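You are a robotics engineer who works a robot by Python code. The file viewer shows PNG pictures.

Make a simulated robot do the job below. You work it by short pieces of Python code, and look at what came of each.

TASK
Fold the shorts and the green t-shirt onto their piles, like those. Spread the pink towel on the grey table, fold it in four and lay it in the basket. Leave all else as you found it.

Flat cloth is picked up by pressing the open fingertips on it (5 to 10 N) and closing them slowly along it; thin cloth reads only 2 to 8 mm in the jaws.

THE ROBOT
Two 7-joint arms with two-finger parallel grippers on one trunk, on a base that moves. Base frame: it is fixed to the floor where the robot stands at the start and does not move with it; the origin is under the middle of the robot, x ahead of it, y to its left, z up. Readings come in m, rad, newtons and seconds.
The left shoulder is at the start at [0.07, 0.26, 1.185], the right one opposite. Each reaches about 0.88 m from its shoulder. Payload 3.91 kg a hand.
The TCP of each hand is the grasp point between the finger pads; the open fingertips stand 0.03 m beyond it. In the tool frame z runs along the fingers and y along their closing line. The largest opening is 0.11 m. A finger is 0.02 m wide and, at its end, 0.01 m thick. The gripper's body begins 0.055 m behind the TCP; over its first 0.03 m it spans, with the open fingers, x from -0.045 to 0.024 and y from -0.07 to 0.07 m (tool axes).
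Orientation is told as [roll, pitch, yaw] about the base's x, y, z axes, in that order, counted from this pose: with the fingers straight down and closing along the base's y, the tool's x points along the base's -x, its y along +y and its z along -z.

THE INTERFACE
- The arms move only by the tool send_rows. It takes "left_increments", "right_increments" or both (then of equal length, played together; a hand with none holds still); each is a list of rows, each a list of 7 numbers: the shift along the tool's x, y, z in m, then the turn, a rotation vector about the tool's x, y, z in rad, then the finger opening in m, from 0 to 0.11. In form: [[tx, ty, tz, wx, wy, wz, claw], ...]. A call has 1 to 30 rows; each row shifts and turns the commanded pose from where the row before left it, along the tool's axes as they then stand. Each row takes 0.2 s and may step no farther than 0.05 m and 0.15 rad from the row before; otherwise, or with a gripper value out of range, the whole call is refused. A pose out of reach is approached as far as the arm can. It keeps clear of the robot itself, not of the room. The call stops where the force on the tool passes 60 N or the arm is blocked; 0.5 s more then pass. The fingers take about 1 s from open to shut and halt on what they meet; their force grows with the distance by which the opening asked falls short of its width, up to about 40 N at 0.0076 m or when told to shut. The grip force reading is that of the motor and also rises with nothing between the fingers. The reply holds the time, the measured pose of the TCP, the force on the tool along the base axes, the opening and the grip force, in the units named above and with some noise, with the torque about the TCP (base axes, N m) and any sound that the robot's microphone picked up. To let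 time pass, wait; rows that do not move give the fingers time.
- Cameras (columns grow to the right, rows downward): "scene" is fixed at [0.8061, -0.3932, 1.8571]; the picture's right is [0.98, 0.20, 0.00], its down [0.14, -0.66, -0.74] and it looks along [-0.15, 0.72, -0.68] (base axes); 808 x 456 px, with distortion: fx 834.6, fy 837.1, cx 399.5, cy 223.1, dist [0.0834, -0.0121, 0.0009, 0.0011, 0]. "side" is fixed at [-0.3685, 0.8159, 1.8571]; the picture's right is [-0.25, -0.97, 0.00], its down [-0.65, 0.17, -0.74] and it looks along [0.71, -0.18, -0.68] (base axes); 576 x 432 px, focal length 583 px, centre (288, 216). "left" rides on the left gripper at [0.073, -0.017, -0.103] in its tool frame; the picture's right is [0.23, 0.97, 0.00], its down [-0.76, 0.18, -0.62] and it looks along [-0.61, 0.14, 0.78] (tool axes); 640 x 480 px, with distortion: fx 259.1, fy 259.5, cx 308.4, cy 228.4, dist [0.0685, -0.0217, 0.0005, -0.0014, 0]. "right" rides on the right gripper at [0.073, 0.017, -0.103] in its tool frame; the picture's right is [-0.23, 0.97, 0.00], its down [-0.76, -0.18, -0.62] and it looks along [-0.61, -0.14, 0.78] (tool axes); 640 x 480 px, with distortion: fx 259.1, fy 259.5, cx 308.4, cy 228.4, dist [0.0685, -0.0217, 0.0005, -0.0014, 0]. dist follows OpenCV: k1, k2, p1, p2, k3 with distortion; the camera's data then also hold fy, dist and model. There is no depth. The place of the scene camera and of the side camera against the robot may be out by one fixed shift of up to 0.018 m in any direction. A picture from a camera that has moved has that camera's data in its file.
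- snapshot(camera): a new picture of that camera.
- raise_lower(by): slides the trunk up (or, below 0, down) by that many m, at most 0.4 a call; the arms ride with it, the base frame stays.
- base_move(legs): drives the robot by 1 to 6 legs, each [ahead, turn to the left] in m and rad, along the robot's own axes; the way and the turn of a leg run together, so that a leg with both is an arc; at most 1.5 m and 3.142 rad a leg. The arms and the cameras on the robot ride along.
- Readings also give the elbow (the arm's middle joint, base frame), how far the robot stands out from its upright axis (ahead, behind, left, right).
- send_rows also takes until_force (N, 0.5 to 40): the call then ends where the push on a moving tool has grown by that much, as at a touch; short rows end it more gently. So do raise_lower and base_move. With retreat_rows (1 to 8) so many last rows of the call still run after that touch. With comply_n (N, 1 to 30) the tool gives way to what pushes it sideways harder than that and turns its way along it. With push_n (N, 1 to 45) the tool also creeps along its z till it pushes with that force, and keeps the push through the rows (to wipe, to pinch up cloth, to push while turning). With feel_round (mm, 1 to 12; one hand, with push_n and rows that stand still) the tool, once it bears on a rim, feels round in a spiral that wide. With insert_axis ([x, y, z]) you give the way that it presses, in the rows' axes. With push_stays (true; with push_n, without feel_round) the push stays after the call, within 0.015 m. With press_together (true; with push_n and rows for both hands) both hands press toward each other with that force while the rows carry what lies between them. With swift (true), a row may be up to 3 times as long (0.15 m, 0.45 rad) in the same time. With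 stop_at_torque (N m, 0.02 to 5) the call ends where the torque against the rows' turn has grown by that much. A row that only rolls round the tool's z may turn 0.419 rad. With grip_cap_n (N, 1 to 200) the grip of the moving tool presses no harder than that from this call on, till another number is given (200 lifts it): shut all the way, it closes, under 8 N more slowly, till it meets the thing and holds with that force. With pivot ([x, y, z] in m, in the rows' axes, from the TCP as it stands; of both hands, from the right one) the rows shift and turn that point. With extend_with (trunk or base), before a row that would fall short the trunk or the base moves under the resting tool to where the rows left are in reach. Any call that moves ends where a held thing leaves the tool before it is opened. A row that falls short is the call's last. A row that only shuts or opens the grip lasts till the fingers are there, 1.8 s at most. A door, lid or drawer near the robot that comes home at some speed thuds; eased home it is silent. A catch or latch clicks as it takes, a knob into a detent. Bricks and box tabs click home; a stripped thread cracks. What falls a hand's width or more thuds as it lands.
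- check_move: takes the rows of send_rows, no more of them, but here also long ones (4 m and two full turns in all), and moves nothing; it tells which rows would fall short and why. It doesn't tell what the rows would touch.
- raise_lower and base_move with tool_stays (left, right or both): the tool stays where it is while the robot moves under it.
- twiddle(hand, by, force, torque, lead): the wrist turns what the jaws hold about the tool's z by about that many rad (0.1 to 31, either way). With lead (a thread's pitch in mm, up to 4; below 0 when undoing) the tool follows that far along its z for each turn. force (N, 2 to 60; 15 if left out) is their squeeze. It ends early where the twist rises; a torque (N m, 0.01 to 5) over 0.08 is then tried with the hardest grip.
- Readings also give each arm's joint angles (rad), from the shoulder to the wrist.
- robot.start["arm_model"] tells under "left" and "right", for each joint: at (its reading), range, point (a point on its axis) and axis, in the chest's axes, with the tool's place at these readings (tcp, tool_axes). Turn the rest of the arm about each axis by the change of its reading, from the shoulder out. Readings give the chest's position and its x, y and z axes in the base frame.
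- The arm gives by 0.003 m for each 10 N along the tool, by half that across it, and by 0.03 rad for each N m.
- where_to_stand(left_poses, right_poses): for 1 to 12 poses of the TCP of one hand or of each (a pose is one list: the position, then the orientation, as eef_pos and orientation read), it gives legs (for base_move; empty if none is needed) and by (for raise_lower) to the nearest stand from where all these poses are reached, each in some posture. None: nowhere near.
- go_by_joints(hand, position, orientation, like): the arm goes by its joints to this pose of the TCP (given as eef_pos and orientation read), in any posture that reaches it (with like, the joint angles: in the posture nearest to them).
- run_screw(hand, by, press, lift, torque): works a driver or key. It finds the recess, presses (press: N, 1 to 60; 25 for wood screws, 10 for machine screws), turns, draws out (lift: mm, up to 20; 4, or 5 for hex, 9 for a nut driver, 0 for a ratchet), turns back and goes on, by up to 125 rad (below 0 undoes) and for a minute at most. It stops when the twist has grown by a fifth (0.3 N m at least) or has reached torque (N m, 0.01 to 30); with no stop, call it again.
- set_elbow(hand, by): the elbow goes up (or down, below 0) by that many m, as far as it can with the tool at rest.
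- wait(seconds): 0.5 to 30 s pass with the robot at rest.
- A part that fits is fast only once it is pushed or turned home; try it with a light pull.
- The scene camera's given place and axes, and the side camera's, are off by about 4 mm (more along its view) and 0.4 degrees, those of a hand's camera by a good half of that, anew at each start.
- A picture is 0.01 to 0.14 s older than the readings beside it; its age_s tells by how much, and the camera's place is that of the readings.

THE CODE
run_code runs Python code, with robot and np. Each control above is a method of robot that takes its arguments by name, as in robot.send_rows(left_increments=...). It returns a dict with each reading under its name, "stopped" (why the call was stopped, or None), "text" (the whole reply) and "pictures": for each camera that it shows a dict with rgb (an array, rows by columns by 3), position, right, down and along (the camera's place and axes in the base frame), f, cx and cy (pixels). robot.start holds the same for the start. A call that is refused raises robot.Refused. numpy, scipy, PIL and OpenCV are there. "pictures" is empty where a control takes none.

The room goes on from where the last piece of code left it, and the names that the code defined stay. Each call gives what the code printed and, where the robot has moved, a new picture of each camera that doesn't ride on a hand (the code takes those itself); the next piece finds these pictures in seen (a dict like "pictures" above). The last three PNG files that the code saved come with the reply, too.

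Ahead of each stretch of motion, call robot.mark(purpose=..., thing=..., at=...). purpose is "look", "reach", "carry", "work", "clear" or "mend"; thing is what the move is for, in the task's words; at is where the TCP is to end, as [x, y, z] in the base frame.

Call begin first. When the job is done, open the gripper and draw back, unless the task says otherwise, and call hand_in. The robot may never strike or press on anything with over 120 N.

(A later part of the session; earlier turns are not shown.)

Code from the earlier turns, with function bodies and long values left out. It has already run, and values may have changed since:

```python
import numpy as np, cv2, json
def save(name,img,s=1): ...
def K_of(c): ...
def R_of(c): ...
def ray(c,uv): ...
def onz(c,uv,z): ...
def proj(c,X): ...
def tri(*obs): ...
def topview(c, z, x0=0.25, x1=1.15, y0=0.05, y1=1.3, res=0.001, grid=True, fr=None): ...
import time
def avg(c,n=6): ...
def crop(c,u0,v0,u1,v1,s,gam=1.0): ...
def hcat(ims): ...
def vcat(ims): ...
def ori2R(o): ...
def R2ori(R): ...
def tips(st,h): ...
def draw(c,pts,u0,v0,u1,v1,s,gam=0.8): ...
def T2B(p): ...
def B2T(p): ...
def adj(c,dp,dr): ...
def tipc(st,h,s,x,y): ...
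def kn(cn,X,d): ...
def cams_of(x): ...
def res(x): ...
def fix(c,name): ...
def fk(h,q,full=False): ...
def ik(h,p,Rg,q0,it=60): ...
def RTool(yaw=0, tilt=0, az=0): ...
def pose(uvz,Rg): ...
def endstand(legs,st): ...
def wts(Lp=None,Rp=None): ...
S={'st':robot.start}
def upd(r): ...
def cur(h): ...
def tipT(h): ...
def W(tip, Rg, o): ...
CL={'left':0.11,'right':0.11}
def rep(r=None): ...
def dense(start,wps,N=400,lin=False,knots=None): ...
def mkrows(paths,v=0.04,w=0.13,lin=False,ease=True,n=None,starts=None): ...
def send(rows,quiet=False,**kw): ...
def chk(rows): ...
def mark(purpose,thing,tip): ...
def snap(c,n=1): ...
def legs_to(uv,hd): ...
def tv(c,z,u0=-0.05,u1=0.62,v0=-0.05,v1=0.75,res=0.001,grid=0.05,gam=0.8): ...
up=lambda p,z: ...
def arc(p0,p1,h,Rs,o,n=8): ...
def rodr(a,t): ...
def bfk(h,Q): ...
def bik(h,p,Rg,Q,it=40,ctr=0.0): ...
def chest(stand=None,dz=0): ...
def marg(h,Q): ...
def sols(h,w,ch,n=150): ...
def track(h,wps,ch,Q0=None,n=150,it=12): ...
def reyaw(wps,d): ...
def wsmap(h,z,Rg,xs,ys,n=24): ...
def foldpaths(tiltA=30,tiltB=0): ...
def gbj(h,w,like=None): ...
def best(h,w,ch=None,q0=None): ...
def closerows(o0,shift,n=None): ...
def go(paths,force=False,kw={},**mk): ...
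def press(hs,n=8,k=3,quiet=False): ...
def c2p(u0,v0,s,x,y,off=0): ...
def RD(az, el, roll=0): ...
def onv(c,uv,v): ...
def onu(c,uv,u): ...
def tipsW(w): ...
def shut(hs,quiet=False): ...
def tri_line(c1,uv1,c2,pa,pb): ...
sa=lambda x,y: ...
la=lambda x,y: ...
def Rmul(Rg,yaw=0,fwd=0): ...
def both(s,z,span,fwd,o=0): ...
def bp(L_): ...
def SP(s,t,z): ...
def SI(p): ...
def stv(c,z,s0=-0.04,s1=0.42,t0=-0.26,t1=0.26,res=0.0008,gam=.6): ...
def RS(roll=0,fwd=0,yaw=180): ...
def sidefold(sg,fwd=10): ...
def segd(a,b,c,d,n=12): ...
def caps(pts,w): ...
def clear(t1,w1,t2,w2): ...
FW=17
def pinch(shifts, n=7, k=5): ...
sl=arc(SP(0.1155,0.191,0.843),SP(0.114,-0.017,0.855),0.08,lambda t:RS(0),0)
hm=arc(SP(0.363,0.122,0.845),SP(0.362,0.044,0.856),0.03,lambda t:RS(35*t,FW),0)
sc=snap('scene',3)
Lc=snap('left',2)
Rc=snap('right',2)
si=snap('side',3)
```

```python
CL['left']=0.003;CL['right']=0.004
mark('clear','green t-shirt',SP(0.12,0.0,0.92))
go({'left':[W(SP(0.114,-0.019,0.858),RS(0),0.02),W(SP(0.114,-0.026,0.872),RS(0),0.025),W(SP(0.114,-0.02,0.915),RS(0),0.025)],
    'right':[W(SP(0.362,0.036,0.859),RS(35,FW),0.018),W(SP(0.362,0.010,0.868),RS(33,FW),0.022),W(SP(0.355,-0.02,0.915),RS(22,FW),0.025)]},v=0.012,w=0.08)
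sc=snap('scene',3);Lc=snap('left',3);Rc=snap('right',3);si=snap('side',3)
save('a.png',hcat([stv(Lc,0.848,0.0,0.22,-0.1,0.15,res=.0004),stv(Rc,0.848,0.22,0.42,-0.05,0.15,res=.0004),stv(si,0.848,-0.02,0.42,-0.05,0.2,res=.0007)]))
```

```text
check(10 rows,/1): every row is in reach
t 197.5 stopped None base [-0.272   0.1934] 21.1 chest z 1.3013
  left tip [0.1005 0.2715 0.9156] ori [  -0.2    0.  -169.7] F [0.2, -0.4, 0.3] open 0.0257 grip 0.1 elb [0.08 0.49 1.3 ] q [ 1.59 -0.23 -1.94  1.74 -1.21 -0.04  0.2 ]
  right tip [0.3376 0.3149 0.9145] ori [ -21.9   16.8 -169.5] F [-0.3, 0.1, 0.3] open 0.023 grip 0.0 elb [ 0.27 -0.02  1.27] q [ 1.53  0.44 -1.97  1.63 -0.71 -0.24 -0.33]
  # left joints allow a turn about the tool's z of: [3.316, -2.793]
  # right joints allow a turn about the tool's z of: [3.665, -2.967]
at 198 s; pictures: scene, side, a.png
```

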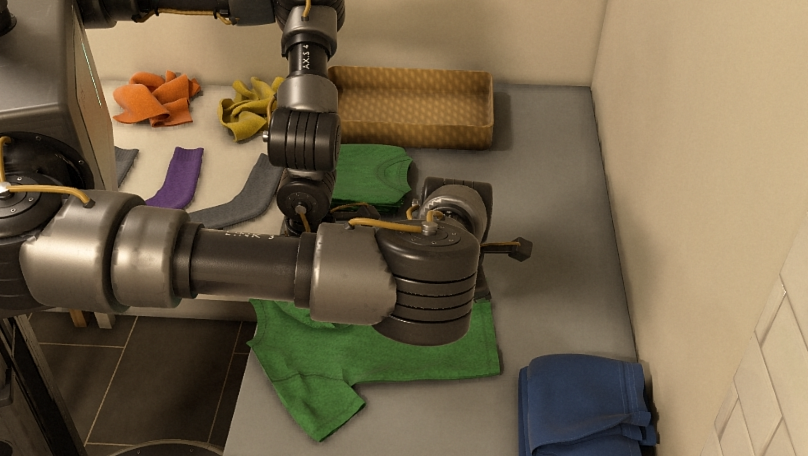

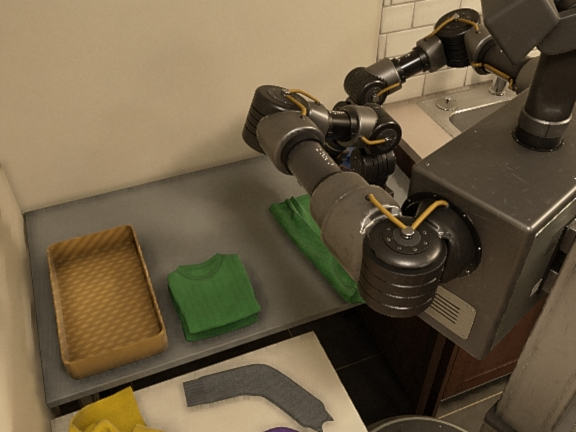

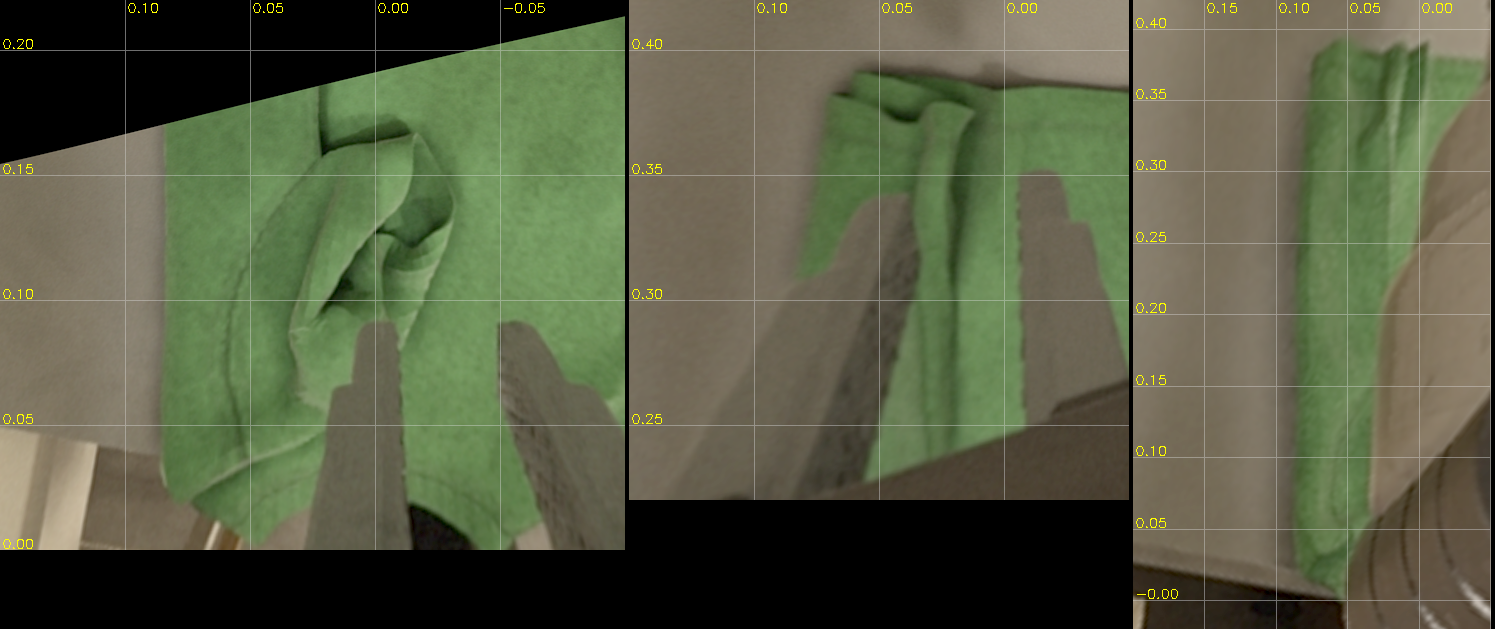

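```python
mark('work','green t-shirt',SP(0.095,-0.04,0.852))
go({'left':[W(SP(0.09,0.045,0.885),RS(-5),0.004),W(SP(0.085,0.052,0.851),RS(-8),0.0),W(SP(0.09,0.01,0.850),RS(-12),0.0),W(SP(0.098,-0.048,0.851),RS(-16),0.0),W(SP(0.11,-0.055,0.92),RS(-16),0.0)]},v=0.018,w=0.08)
sc=snap('scene',3);Lc=snap('left',3)
save('a.png',hcat([stv(Lc,0.848,0.0,0.22,-0.1,0.15,res=.0004),crop(sc,240,270,400,400,5,.6)]))
```

```text
check(18 rows,/1): every row is in reach
t 201.6 stopped None base [-0.272   0.1934] 21.1 chest z 1.3013
  left tip [0.1026 0.2372 0.9201] ori [  16.2    0.3 -169.6] F [0.0, -0.4, -0.1] open 0.0 grip 27.9 elb [0.07 0.54 1.27] q [ 1.51 -0.08 -1.86  1.84 -1.02 -0.18  0.11]
  right tip [0.3377 0.3149 0.9144] ori [ -21.8   16.8 -169.5] F [0.2, 0.0, 0.3] open 0.023 grip 0.1 elb [ 0.27 -0.02  1.27] q [ 1.53  0.44 -1.97  1.63 -0.71 -0.24 -0.33]
  # left joints allow a turn about the tool's z of: [3.316, -2.967]
at 202 s; pictures: scene, side, a.png
```

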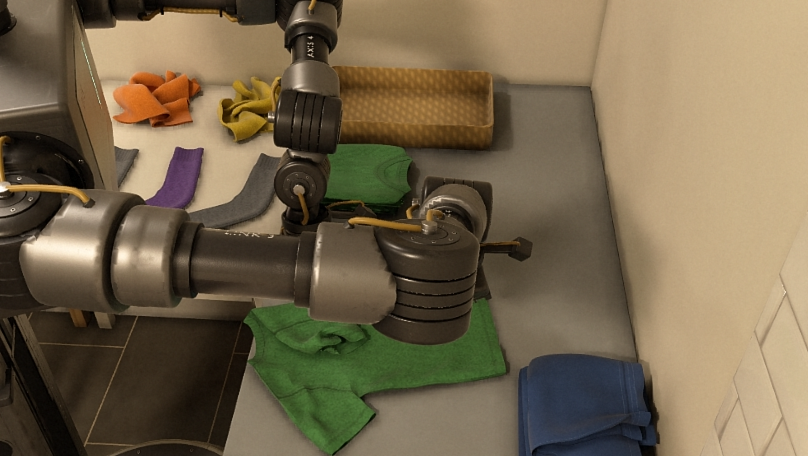

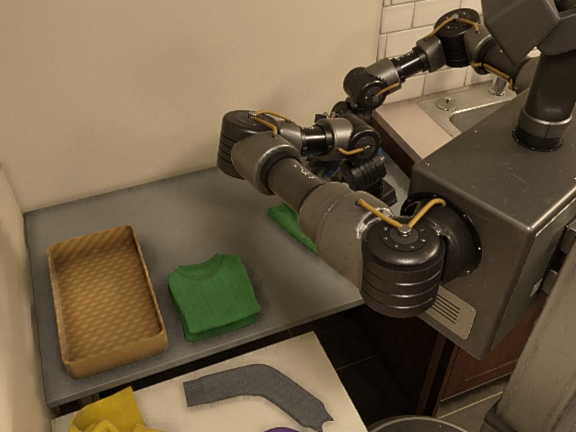

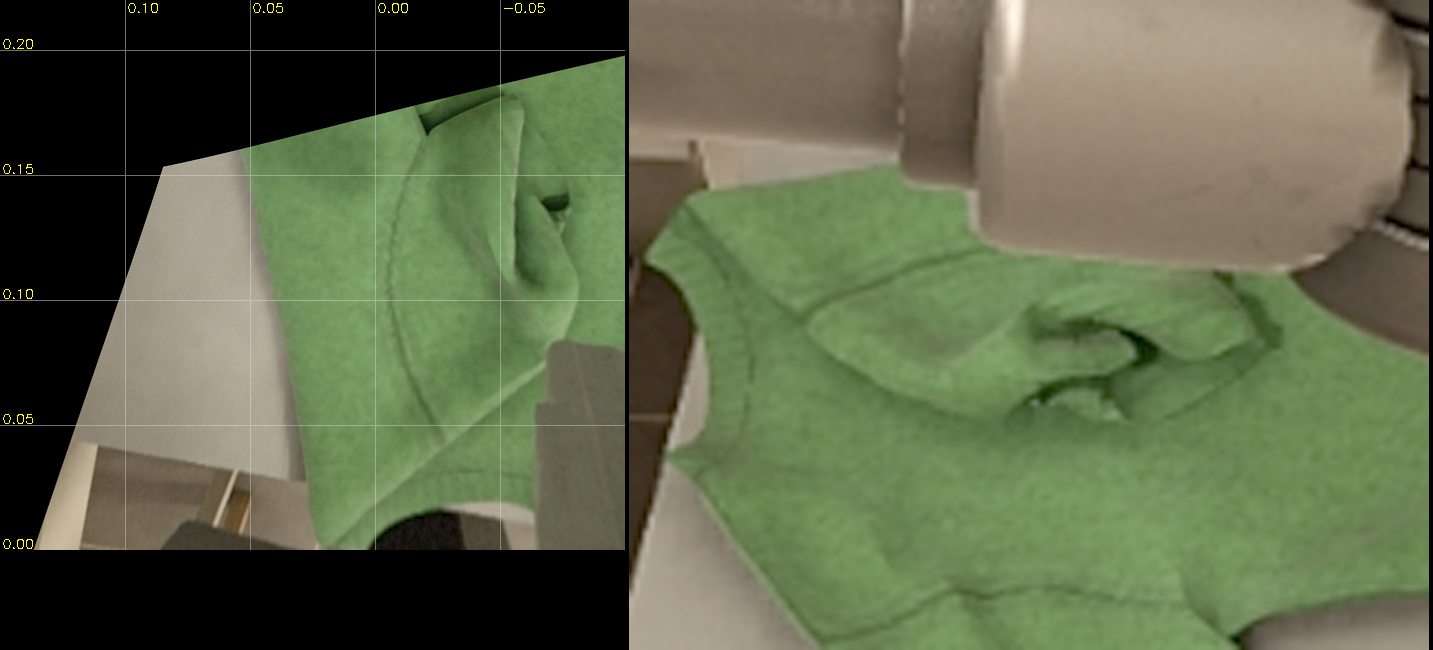

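```python
Rc=snap('right',3);si=snap('side',3)
save('a.png',hcat([stv(sc,0.845,-0.04,0.43,-0.28,0.14,res=.0006),stv(Lc,0.848,-0.04,0.25,-0.2,0.12,res=.0006),stv(Rc,0.848,0.15,0.43,-0.12,0.12,res=.0006)]))
```

```text
at 202 s; pictures: a.png
```

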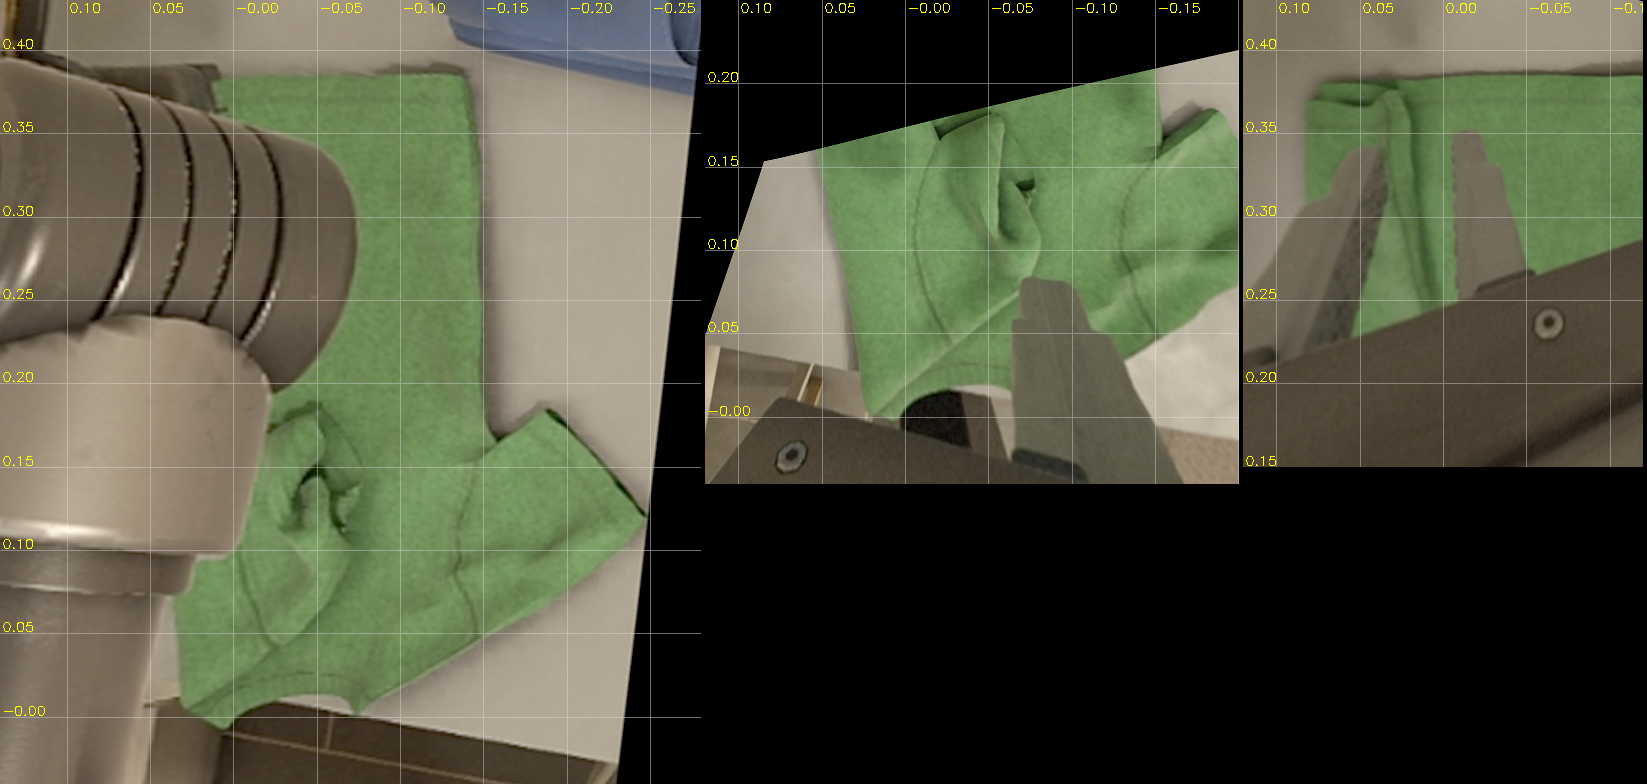

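```python
pts_old={'cuffgrip':SP(0.122,-0.211,0),'hem':SP(0.385,-0.14,0),'cufftop':SP(0.12,-0.247,0)}
O=SP(0,-0.034,0);AX=15.2;ea=np.array([np.cos(np.radians(AX)),np.sin(np.radians(AX)),0]);eb=np.array([-ea[1],ea[0],0])
print({k:SI(v) for k,v in pts_old.items()})
mark('reach','green t-shirt',pts_old['hem']+[0,0,0.843])
r=upd(robot.base_move(legs=[[0.0,float(np.radians(-17.5))]]));rep()
print(SI(tipT('left')),SI(tipT('right')))
g=SI(pts_old['cuffgrip'])
paths={'right':[W(SP(0.27,-0.26,0.96),RS(10,8),0.03),W(SP(0.15,-0.22,0.93),RS(3,2),0.036),W(SP(g[0],g[1],0.885),RS(0),0.036)],
       'left':[W(SP(0.13,-0.03,0.95),RS(-10,5),0.015),W(SP(0.28,-0.05,0.94),RS(-4,12),0.027),W(SP(0.347,-0.127,0.885),RS(0,FW),0.027)]}
sl=arc(SP(g[0],g[1],0.843),SP(g[0],0.002,0.858),0.07,lambda t:RS(0),0)
hm=arc(SP(0.357,-0.117,0.845),SP(0.357,-0.04,0.856),0.03,lambda t:RS(-35*t,FW),0)
chk(mkrows({'right':paths['right']+[W(SP(g[0],g[1],0.843),RS(0),0)]+sl,'left':paths['left']+[W(SP(0.357,-0.127,0.843),RS(0,FW),0)]+hm}))
```

```text
{'cuffgrip': array([ 0.1068, -0.1866,  0.    ]), 'hem': array([ 0.3748, -0.1378,  0.    ]), 'cufftop': array([ 0.1018, -0.2223,  0.    ])}
t 203.1 stopped None base [-0.2734  0.1952] 3.6 chest z 1.3013
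  left tip [0.099  0.1243 0.9196] ori [ 16.3   0.3 173. ] F [0.0, -0.5, 0.0] open 0.0 grip 28.0 elb [0.16 0.42 1.27] q [ 1.51 -0.08 -1.87  1.84 -1.02 -0.18  0.11]
  right tip [0.3462 0.1279 0.9142] ori [-21.7  16.8 173. ] F [-0.5, 0.3, 0.0] open 0.023 grip 0.0 elb [ 0.18 -0.17  1.27] q [ 1.53  0.44 -1.97  1.63 -0.71 -0.24 -0.33]
[ 0.0744 -0.1376  0.9196] [ 0.3139 -0.1989  0.9142]
check(20 rows,/1): every row is in reach
at 203 s; pictures: scene, side
```

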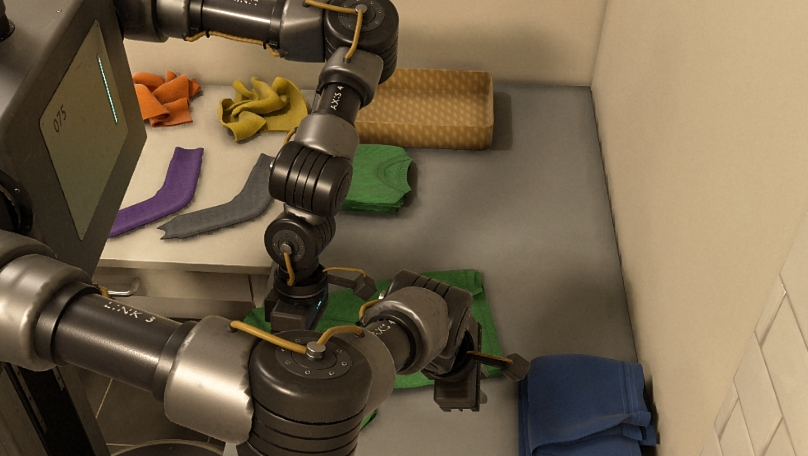

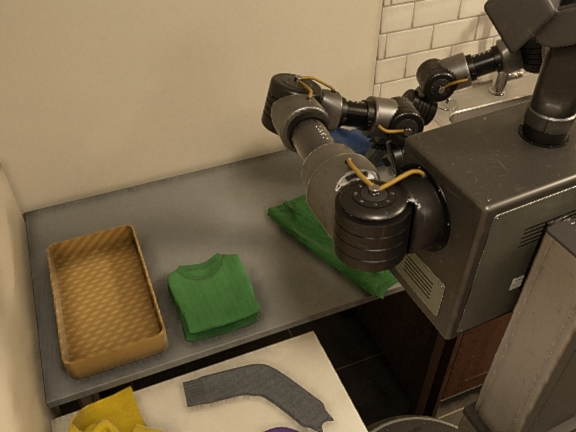

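```python
go(paths)
Lc=snap('left',3);Rc=snap('right',3)
save('a.png',hcat([stv(Lc,0.844,0.24,0.44,-0.2,0.0,res=.0003),stv(Rc,0.844,0.0,0.22,-0.26,-0.04,res=.0003)]))
```

```text
check(12 rows,/1): every row is in reach
t 206.1 stopped None base [-0.2734  0.1952] 3.6 chest z 1.3085
  left tip [0.3593 0.2058 0.8856] ori [   0.    17.  -164.9] F [-0.1, -0.4, 0.1] open 0.0261 grip 0.1 elb [0.14 0.35 1.26] q [ 1.48 -0.28 -2.1   0.87 -1.08 -0.04 -0.14]
  right tip [0.1427 0.0845 0.8847] ori [  -0.3    0.1 -164.8] F [-0.3, -0.2, 0.3] open 0.0363 grip 0.1 elb [ 0.19 -0.12  1.29] q [ 1.57  0.28 -2.11  2.03 -1.08 -0.23 -0.08]
  # left joints allow a turn about the tool's z of: [3.142, -5.411]
  # right joints allow a turn about the tool's z of: [3.142, -2.967]
at 206 s; pictures: scene, side, a.png
```

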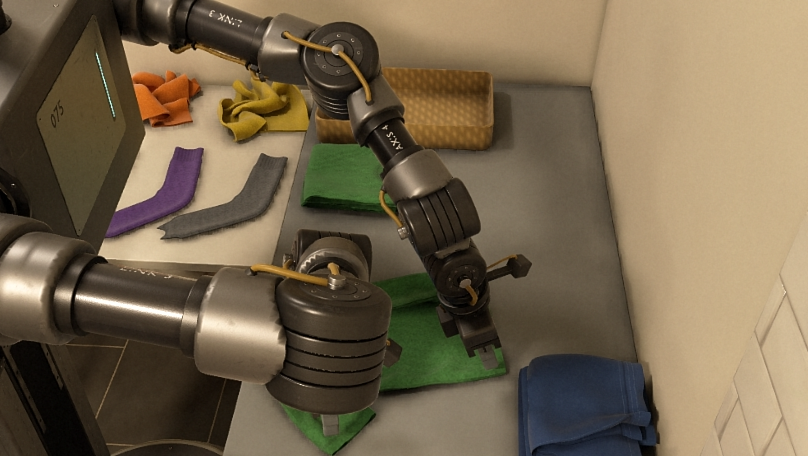

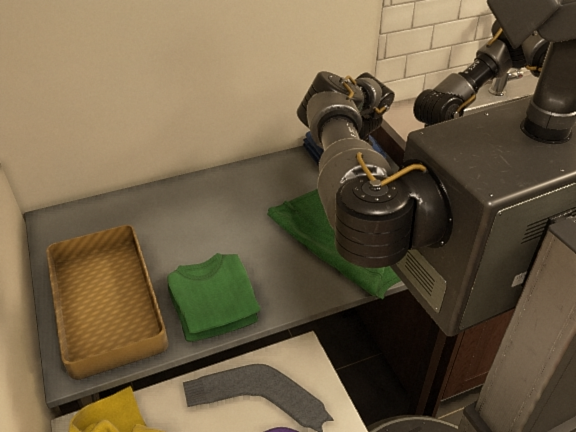

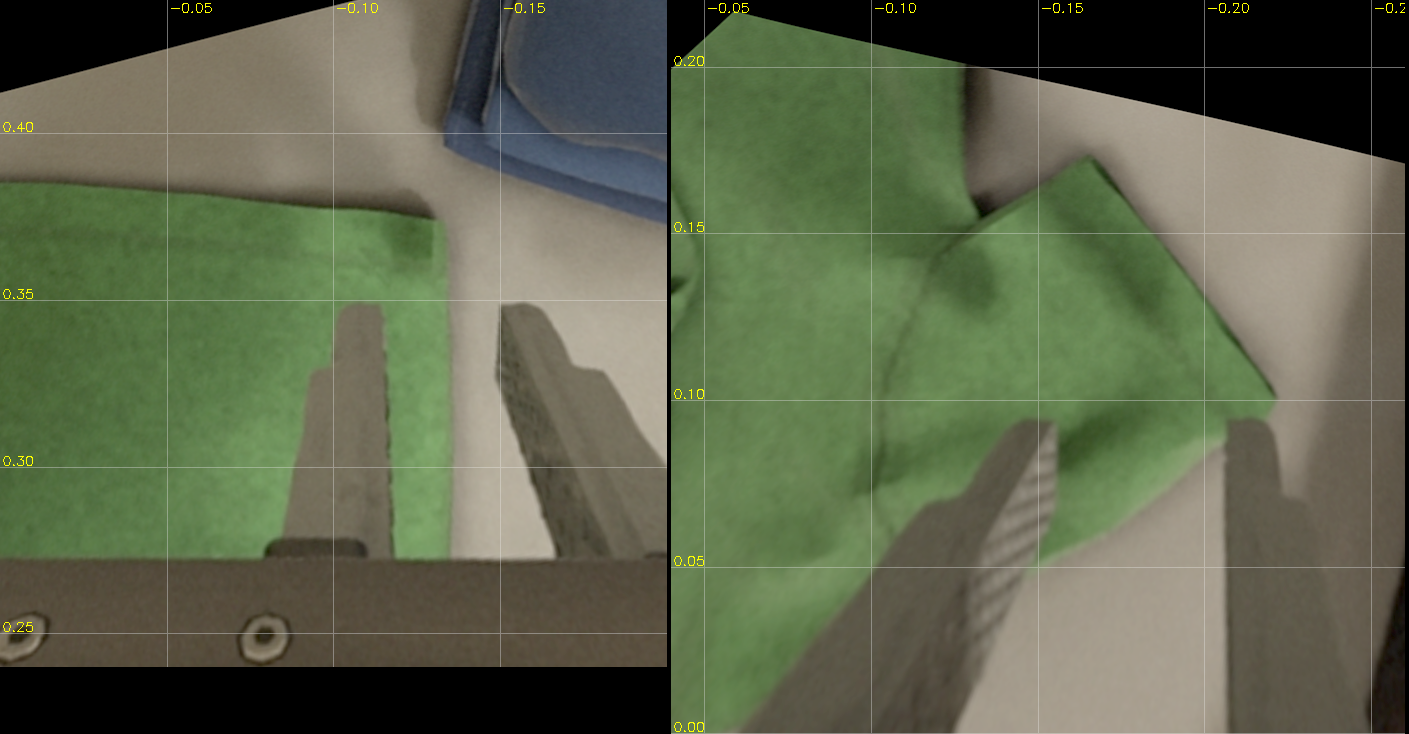

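```python
go({'right':[W(SP(0.106,-0.187,0.847),RS(0),0.036)],'left':[W(SP(0.355,-0.1235,0.850),RS(0,FW),0.027)]},v=0.02)
press(['left','right'],7,2,quiet=True)
pinch({'left':-0.011,'right':-0.015})
time.sleep(0.5)
L1=snap('left',2);R1=snap('right',2);save('a.png',hcat([crop(L1,180,60,460,300,2.8,.6),crop(R1,180,60,460,300,2.8,.6)]))
a,b=SI(tipT('left')),SI(tipT('right'));print(a,b)
if min(S['st']['left_opening'],S['st']['right_opening'])>0.0015:
    sl=arc(SP(*b),SP(b[0],0.001,0.860),0.07,lambda t:RS(0),0)
    hm=arc(SP(*a),SP(a[0],-0.045,0.856),0.028,lambda t:RS(-35*t,FW),0)
    mark('work','green t-shirt',SP(b[0],0.001,0.86))
    go({'right':sl,'left':hm},v=0.022,w=0.08)
    Lc=snap('left',3);Rc=snap('right',3)
    save('b.png',hcat([stv(Lc,0.848,0.28,0.42,-0.15,0.12,res=.0004),stv(Rc,0.848,0.0,0.22,-0.13,0.12,res=.0004)]))
```

```text
check(2 rows,/1): every row is in reach
t 207.0 stopped None base [-0.2734  0.1952] 3.6 chest z 1.3082
  left tip [0.3653 0.2104 0.8496] ori [   0.   17. -165.] F [-0.1, -0.4, 0.3] open 0.0261 grip 0.0 elb [0.14 0.35 1.23] q [ 1.38 -0.29 -2.07  0.71 -1.06 -0.09 -0.27]
  right tip [0.1426 0.0847 0.8471] ori [   0.2    0.  -164.8] F [-0.3, -0.5, 0.6] open 0.0363 grip 0.1 elb [ 0.19 -0.11  1.26] q [ 1.49  0.26 -2.14  1.95 -1.04 -0.28 -0.14]
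  # left joints allow a turn about the tool's z of: [3.142, -5.411]
  # right joints allow a turn about the tool's z of: [3.142, -2.967]
t 210.1 stopped None base [-0.2734  0.1952] 3.6 chest z 1.3082
  left tip [0.365  0.2212 0.8449] ori [   0.    17.1 -164.9] F [0.5, -1.8, 6.1] open 0.0031 grip 39.7 elb [0.14 0.36 1.22] q [ 1.37 -0.26 -2.07  0.74 -1.04 -0.1  -0.27]
  right tip [0.1389 0.0981 0.8423] ori [   0.5    0.3 -164.8] F [0.7, -1.5, 7.2] open 0.0031 grip 39.7 elb [ 0.19 -0.09  1.26] q [ 1.48  0.22 -2.13  1.93 -1.05 -0.28 -0.12]
  # left joints allow a turn about the tool's z of: [3.142, -5.411]
  # right joints allow a turn about the tool's z of: [3.142, -2.967]
[ 0.3565 -0.1138  0.8449] [ 0.1061 -0.1734  0.8423]
check(13 rows,/1): every row is in reach
t 213.2 stopped None base [-0.2734  0.1952] 3.6 chest z 1.3083
  left tip [0.3468 0.289  0.853 ] ori [  34.8   17.2 -164.6] F [0.0, -0.8, 0.4] open 0.0031 grip 39.9 elb [0.12 0.6  1.2 ] q [ 1.3   0.4  -1.94  1.43 -0.39 -0.18 -0.56]
  right tip [0.0928 0.2675 0.8582] ori [  -0.3   -0.5 -164.8] F [0.0, 0.1, 0.5] open 0.0031 grip 39.9 elb [0.17 0.07 1.26] q [ 1.46 -0.21 -2.04  1.68 -1.13 -0.14  0.11]
  # left joints allow a turn about the tool's z of: [2.793, -5.061]
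  # right joints allow a turn about the tool's z of: [2.967, -3.316]
at 213 s; pictures: scene, side, a.png, b.png
```

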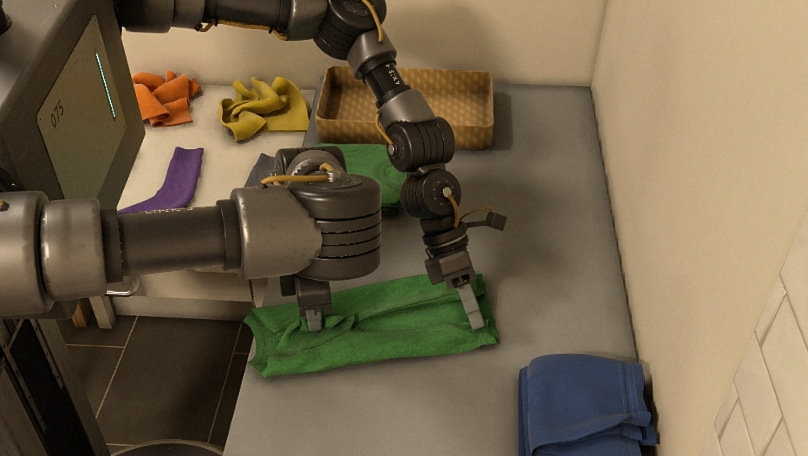

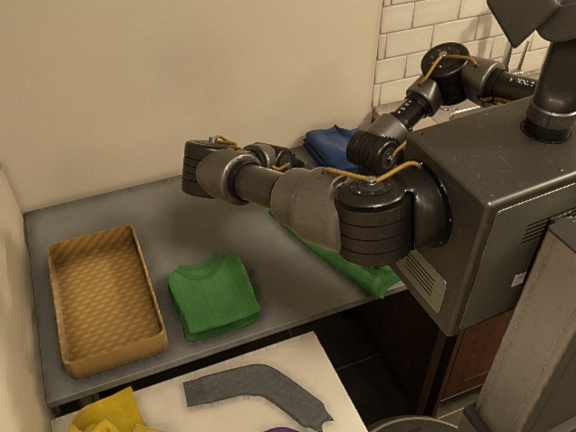

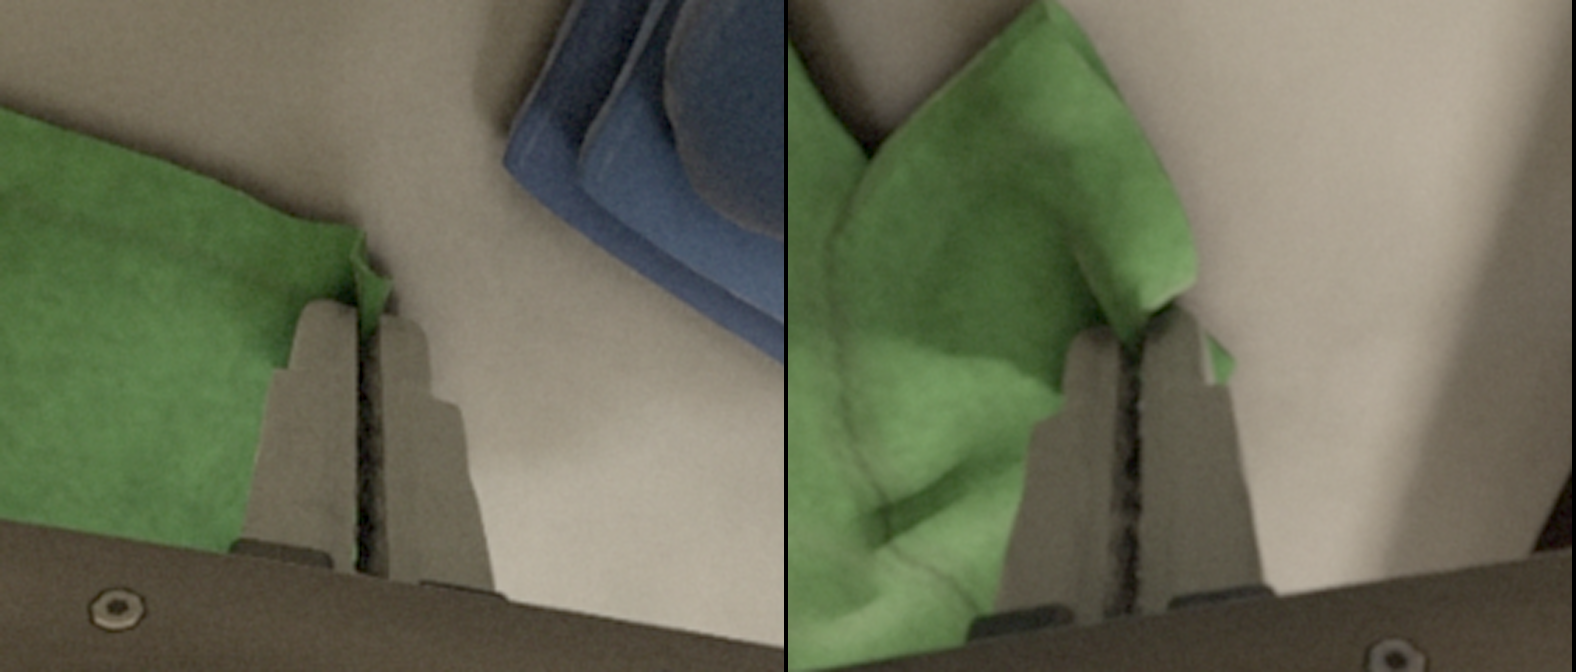

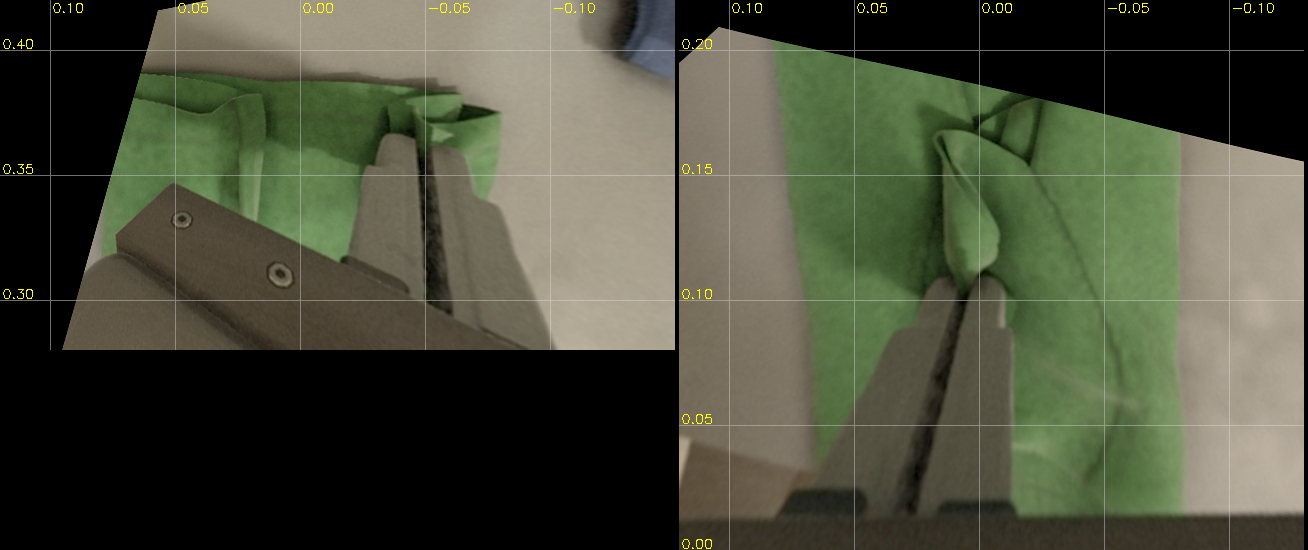

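```python
CL['left']=0.003;CL['right']=0.003
mark('clear','green t-shirt',SP(0.12,0.0,0.92))
go({'right':[W(SP(0.106,0.005,0.864),RS(0),0.02),W(SP(0.106,0.024,0.876),RS(0),0.025),W(SP(0.13,0.01,0.93),RS(0),0.025)],
    'left':[W(SP(0.356,-0.038,0.859),RS(-35,FW),0.018),W(SP(0.356,-0.014,0.869),RS(-33,FW),0.022),W(SP(0.35,0.02,0.925),RS(-22,FW),0.025)]},v=0.012,w=0.08)
sc=snap('scene',4);Lc=snap('left',3);Rc=snap('right',3)
save('a.png',hcat([stv(sc,0.848,-0.03,0.42,-0.13,0.14,res=.0005),stv(Lc,0.848,0.22,0.42,-0.12,0.12,res=.0005),stv(Rc,0.848,-0.02,0.24,-0.12,0.12,res=.0005)]))
```

```text
check(10 rows,/1): every row is in reach
t 215.7 stopped None base [-0.2734  0.1952] 3.6 chest z 1.3088
  left tip [0.3244 0.3484 0.9241] ori [  22.    16.7 -164.8] F [0.1, -0.7, -0.1] open 0.025 grip 0.0 elb [0.12 0.63 1.28] q [ 1.52  0.47 -1.95  1.67 -0.73 -0.27 -0.32]
  right tip [0.1141 0.2813 0.9306] ori [  -0.3    0.  -164.9] F [0.1, -0.5, -0.2] open 0.0238 grip 0.1 elb [0.17 0.07 1.31] q [ 1.6  -0.2  -1.92  1.71 -1.21 -0.02  0.14]
  # left joints allow a turn about the tool's z of: [2.967, -3.665]
  # right joints allow a turn about the tool's z of: [2.793, -3.316]
at 216 s; pictures: scene, side, a.png
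```

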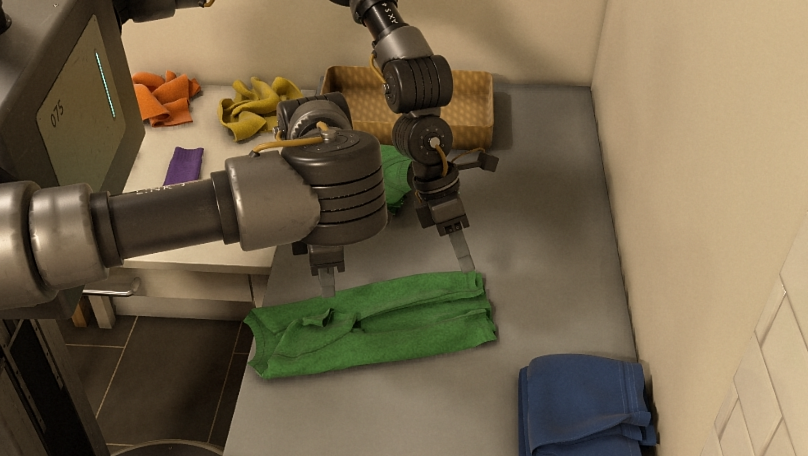

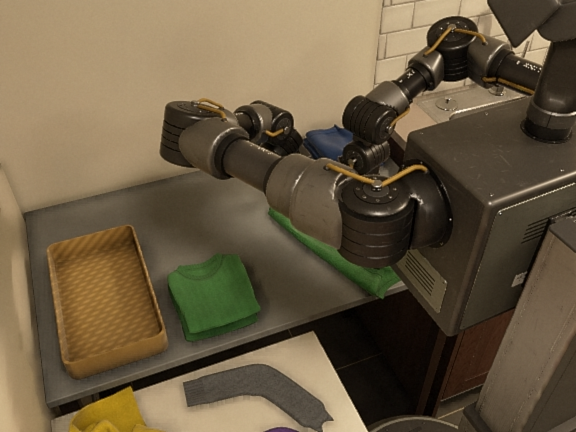

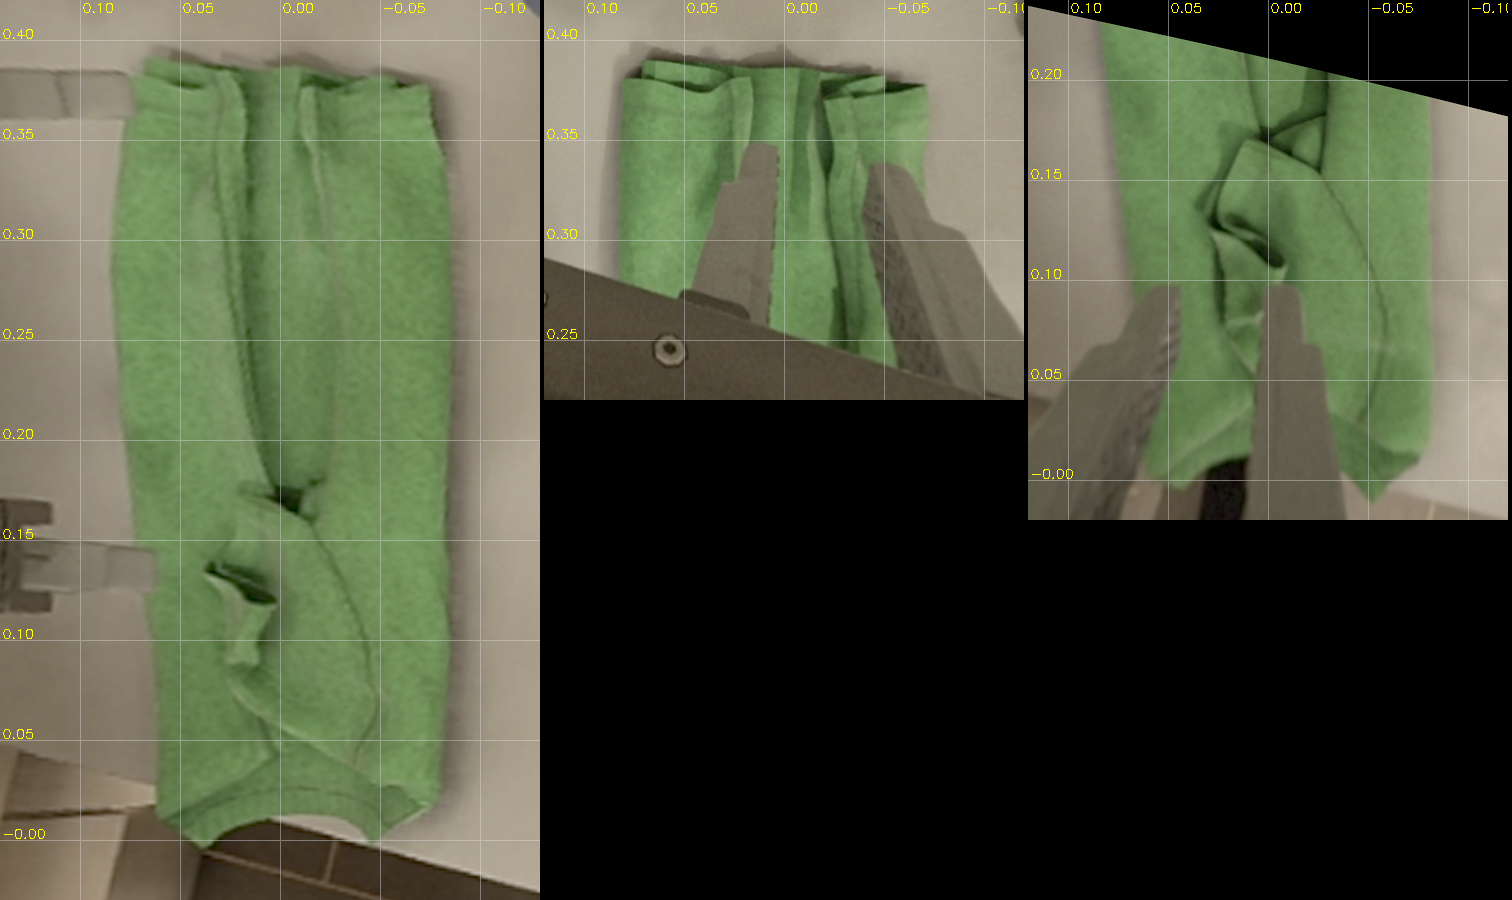

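```python
def RX(h,fwd,inw=15):
    return Rmul(RTool(270,inw,-90) if h=='left' else RTool(90,inw,90),AX,fwd)
TL,TR=0.055,-0.045
cf={'left':arc(SP(0.34,TL,0.846),SP(0.052,TL-0.012,0.864),0.115,lambda t:RX('left',0+10*t),0),
    'right':arc(SP(0.34,TR,0.846),SP(0.052,TR-0.010,0.864),0.115,lambda t:RX('right',0+10*t),0)}
paths={'left':[W(SP(0.35,0.085,0.935),Rmul(RTool(225,20,-70),AX,5),0.034),W(SP(0.354,TL+0.009,0.882),RX('left',0),0.034)],
       'right':[W(SP(0.24,-0.10,0.945),Rmul(RTool(135,10,90),AX,0),0.034),W(SP(0.354,TR-0.009,0.882),RX('right',0),0.034)]}
dn={'left':[W(SP(0.354,TL,0.845),RX('left',0),0.034)],'right':[W(SP(0.354,TR,0.845),RX('right',0),0.034)]}
r=chk(mkrows({h:paths[h]+dn[h]+cf[h] for h in cf}))
```

```text
check(26 rows,/1): every row is in reach
at 216 s; pictures: scene, side
```

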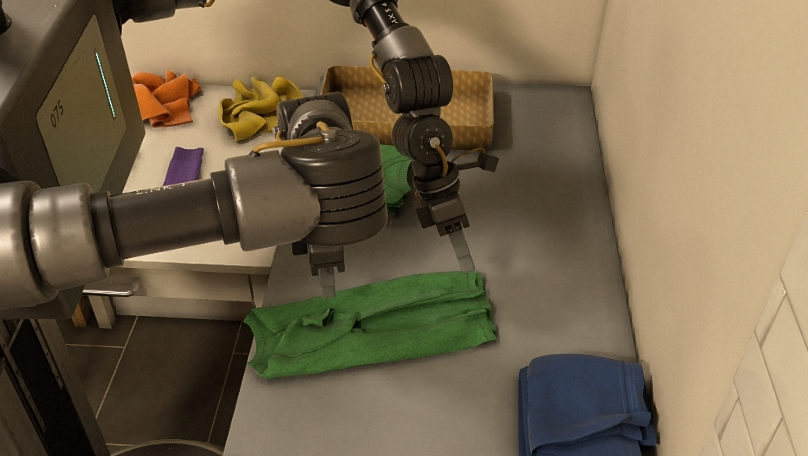

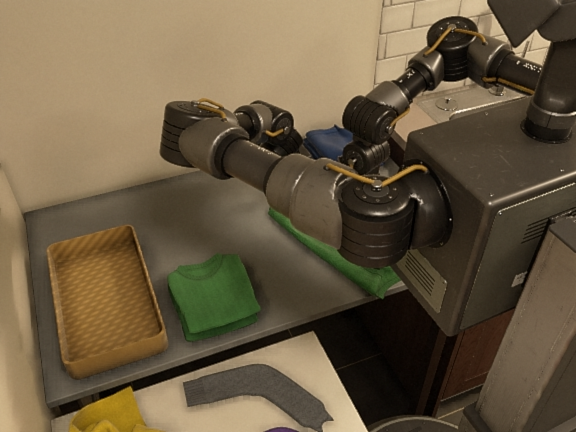

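```python
mark('reach','green t-shirt',SP(0.354,TL,0.845))
go({'left':paths['left']+[W(SP(0.354,TL+0.002,0.853),RX('left',0),0.034)],'right':paths['right']+[W(SP(0.353,TR-0.002,0.853),RX('right',0),0.034)]},v=0.035)
press(['left','right'],7,2)
L1=snap('left',2);R1=snap('right',2)
pinch({'left':-0.008,'right':0.008},k=7)
time.sleep(0.5)
Lc=snap('left',2);Rc=snap('right',2);sc=snap('scene',2)
save('a.png',vcat([hcat([crop(L1,160,60,480,280,2.3,.6),crop(R1,160,60,480,280,2.3,.6)]),hcat([crop(Lc,160,60,480,280,2.3,.6),crop(Rc,160,60,480,280,2.3,.6)])]))
a,b=SI(tipT('left')),SI(tipT('right'));print(a,b)
```

```text
check(16 rows,/1): every row is in reach
t 219.9 stopped None base [-0.2734  0.1952] 3.6 chest z 1.3076
  left tip [0.3175 0.3855 0.8531] ori [  0.  -15.2 -74.8] F [0.0, -0.6, 0.1] open 0.0339 grip 0.0 elb [0.12 0.6  1.22] q [ 1.34  0.4  -1.75  1.24 -1.01  0.02  1.03]
  right tip [0.3441 0.2854 0.8541] ori [ -0.2 -14.8 105.5] F [0.0, -0.2, 0.3] open 0.0335 grip 0.1 elb [0.14 0.11 1.21] q [ 1.35 -0.34 -2.22  0.37 -0.93  0.63  0.78]
  # left joints allow a turn about the tool's z of: [4.363, -2.269]
  # right joints allow a turn about the tool's z of: [2.269, -4.189]
t 221.2 stopped None base [-0.2734  0.1952] 3.6 chest z 1.3077
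  left tip [0.3184 0.3835 0.8465] ori [  0.2 -15.2 -74.8] F [-0.3, 1.0, 7.6] open 0.0339 grip 0.1 elb [0.12 0.59 1.21] q [ 1.32  0.38 -1.75  1.22 -1.    0.02  1.02]
  right tip [0.3428 0.2878 0.8455] ori [ -0.3 -14.7 105.5] F [0.6, -1.1, 4.6] open 0.0335 grip 0.1 elb [0.14 0.12 1.2 ] q [ 1.32 -0.36 -2.31  0.33 -0.87  0.69  0.83]
  # left joints allow a turn about the tool's z of: [4.363, -2.269]
  # right joints allow a turn about the tool's z of: [2.094, -4.189]
t 223.3 stopped None base [-0.2734  0.1952] 3.6 chest z 1.3076
  left tip [0.3121 0.3809 0.8466] ori [  0.4 -15.3 -74.7] F [1.5, 0.3, 7.8] open 0.0062 grip 8.0 elb [0.12 0.6  1.21] q [ 1.32  0.4  -1.75  1.26 -1.   -0.01  1.04]
  right tip [0.3367 0.2863 0.8452] ori [ -0.3 -14.9 105.5] F [1.6, 0.2, 6.8] open 0.0023 grip 39.7 elb [0.14 0.11 1.21] q [ 1.33 -0.32 -2.17  0.39 -0.94  0.56  0.75]
  # left joints allow a turn about the tool's z of: [4.363, -2.269]
  # right joints allow a turn about the tool's z of: [2.269, -4.189]
[0.3473 0.0542 0.8466] [ 0.3462 -0.0436  0.8452]
at 223 s; pictures: scene, side, a.png
```

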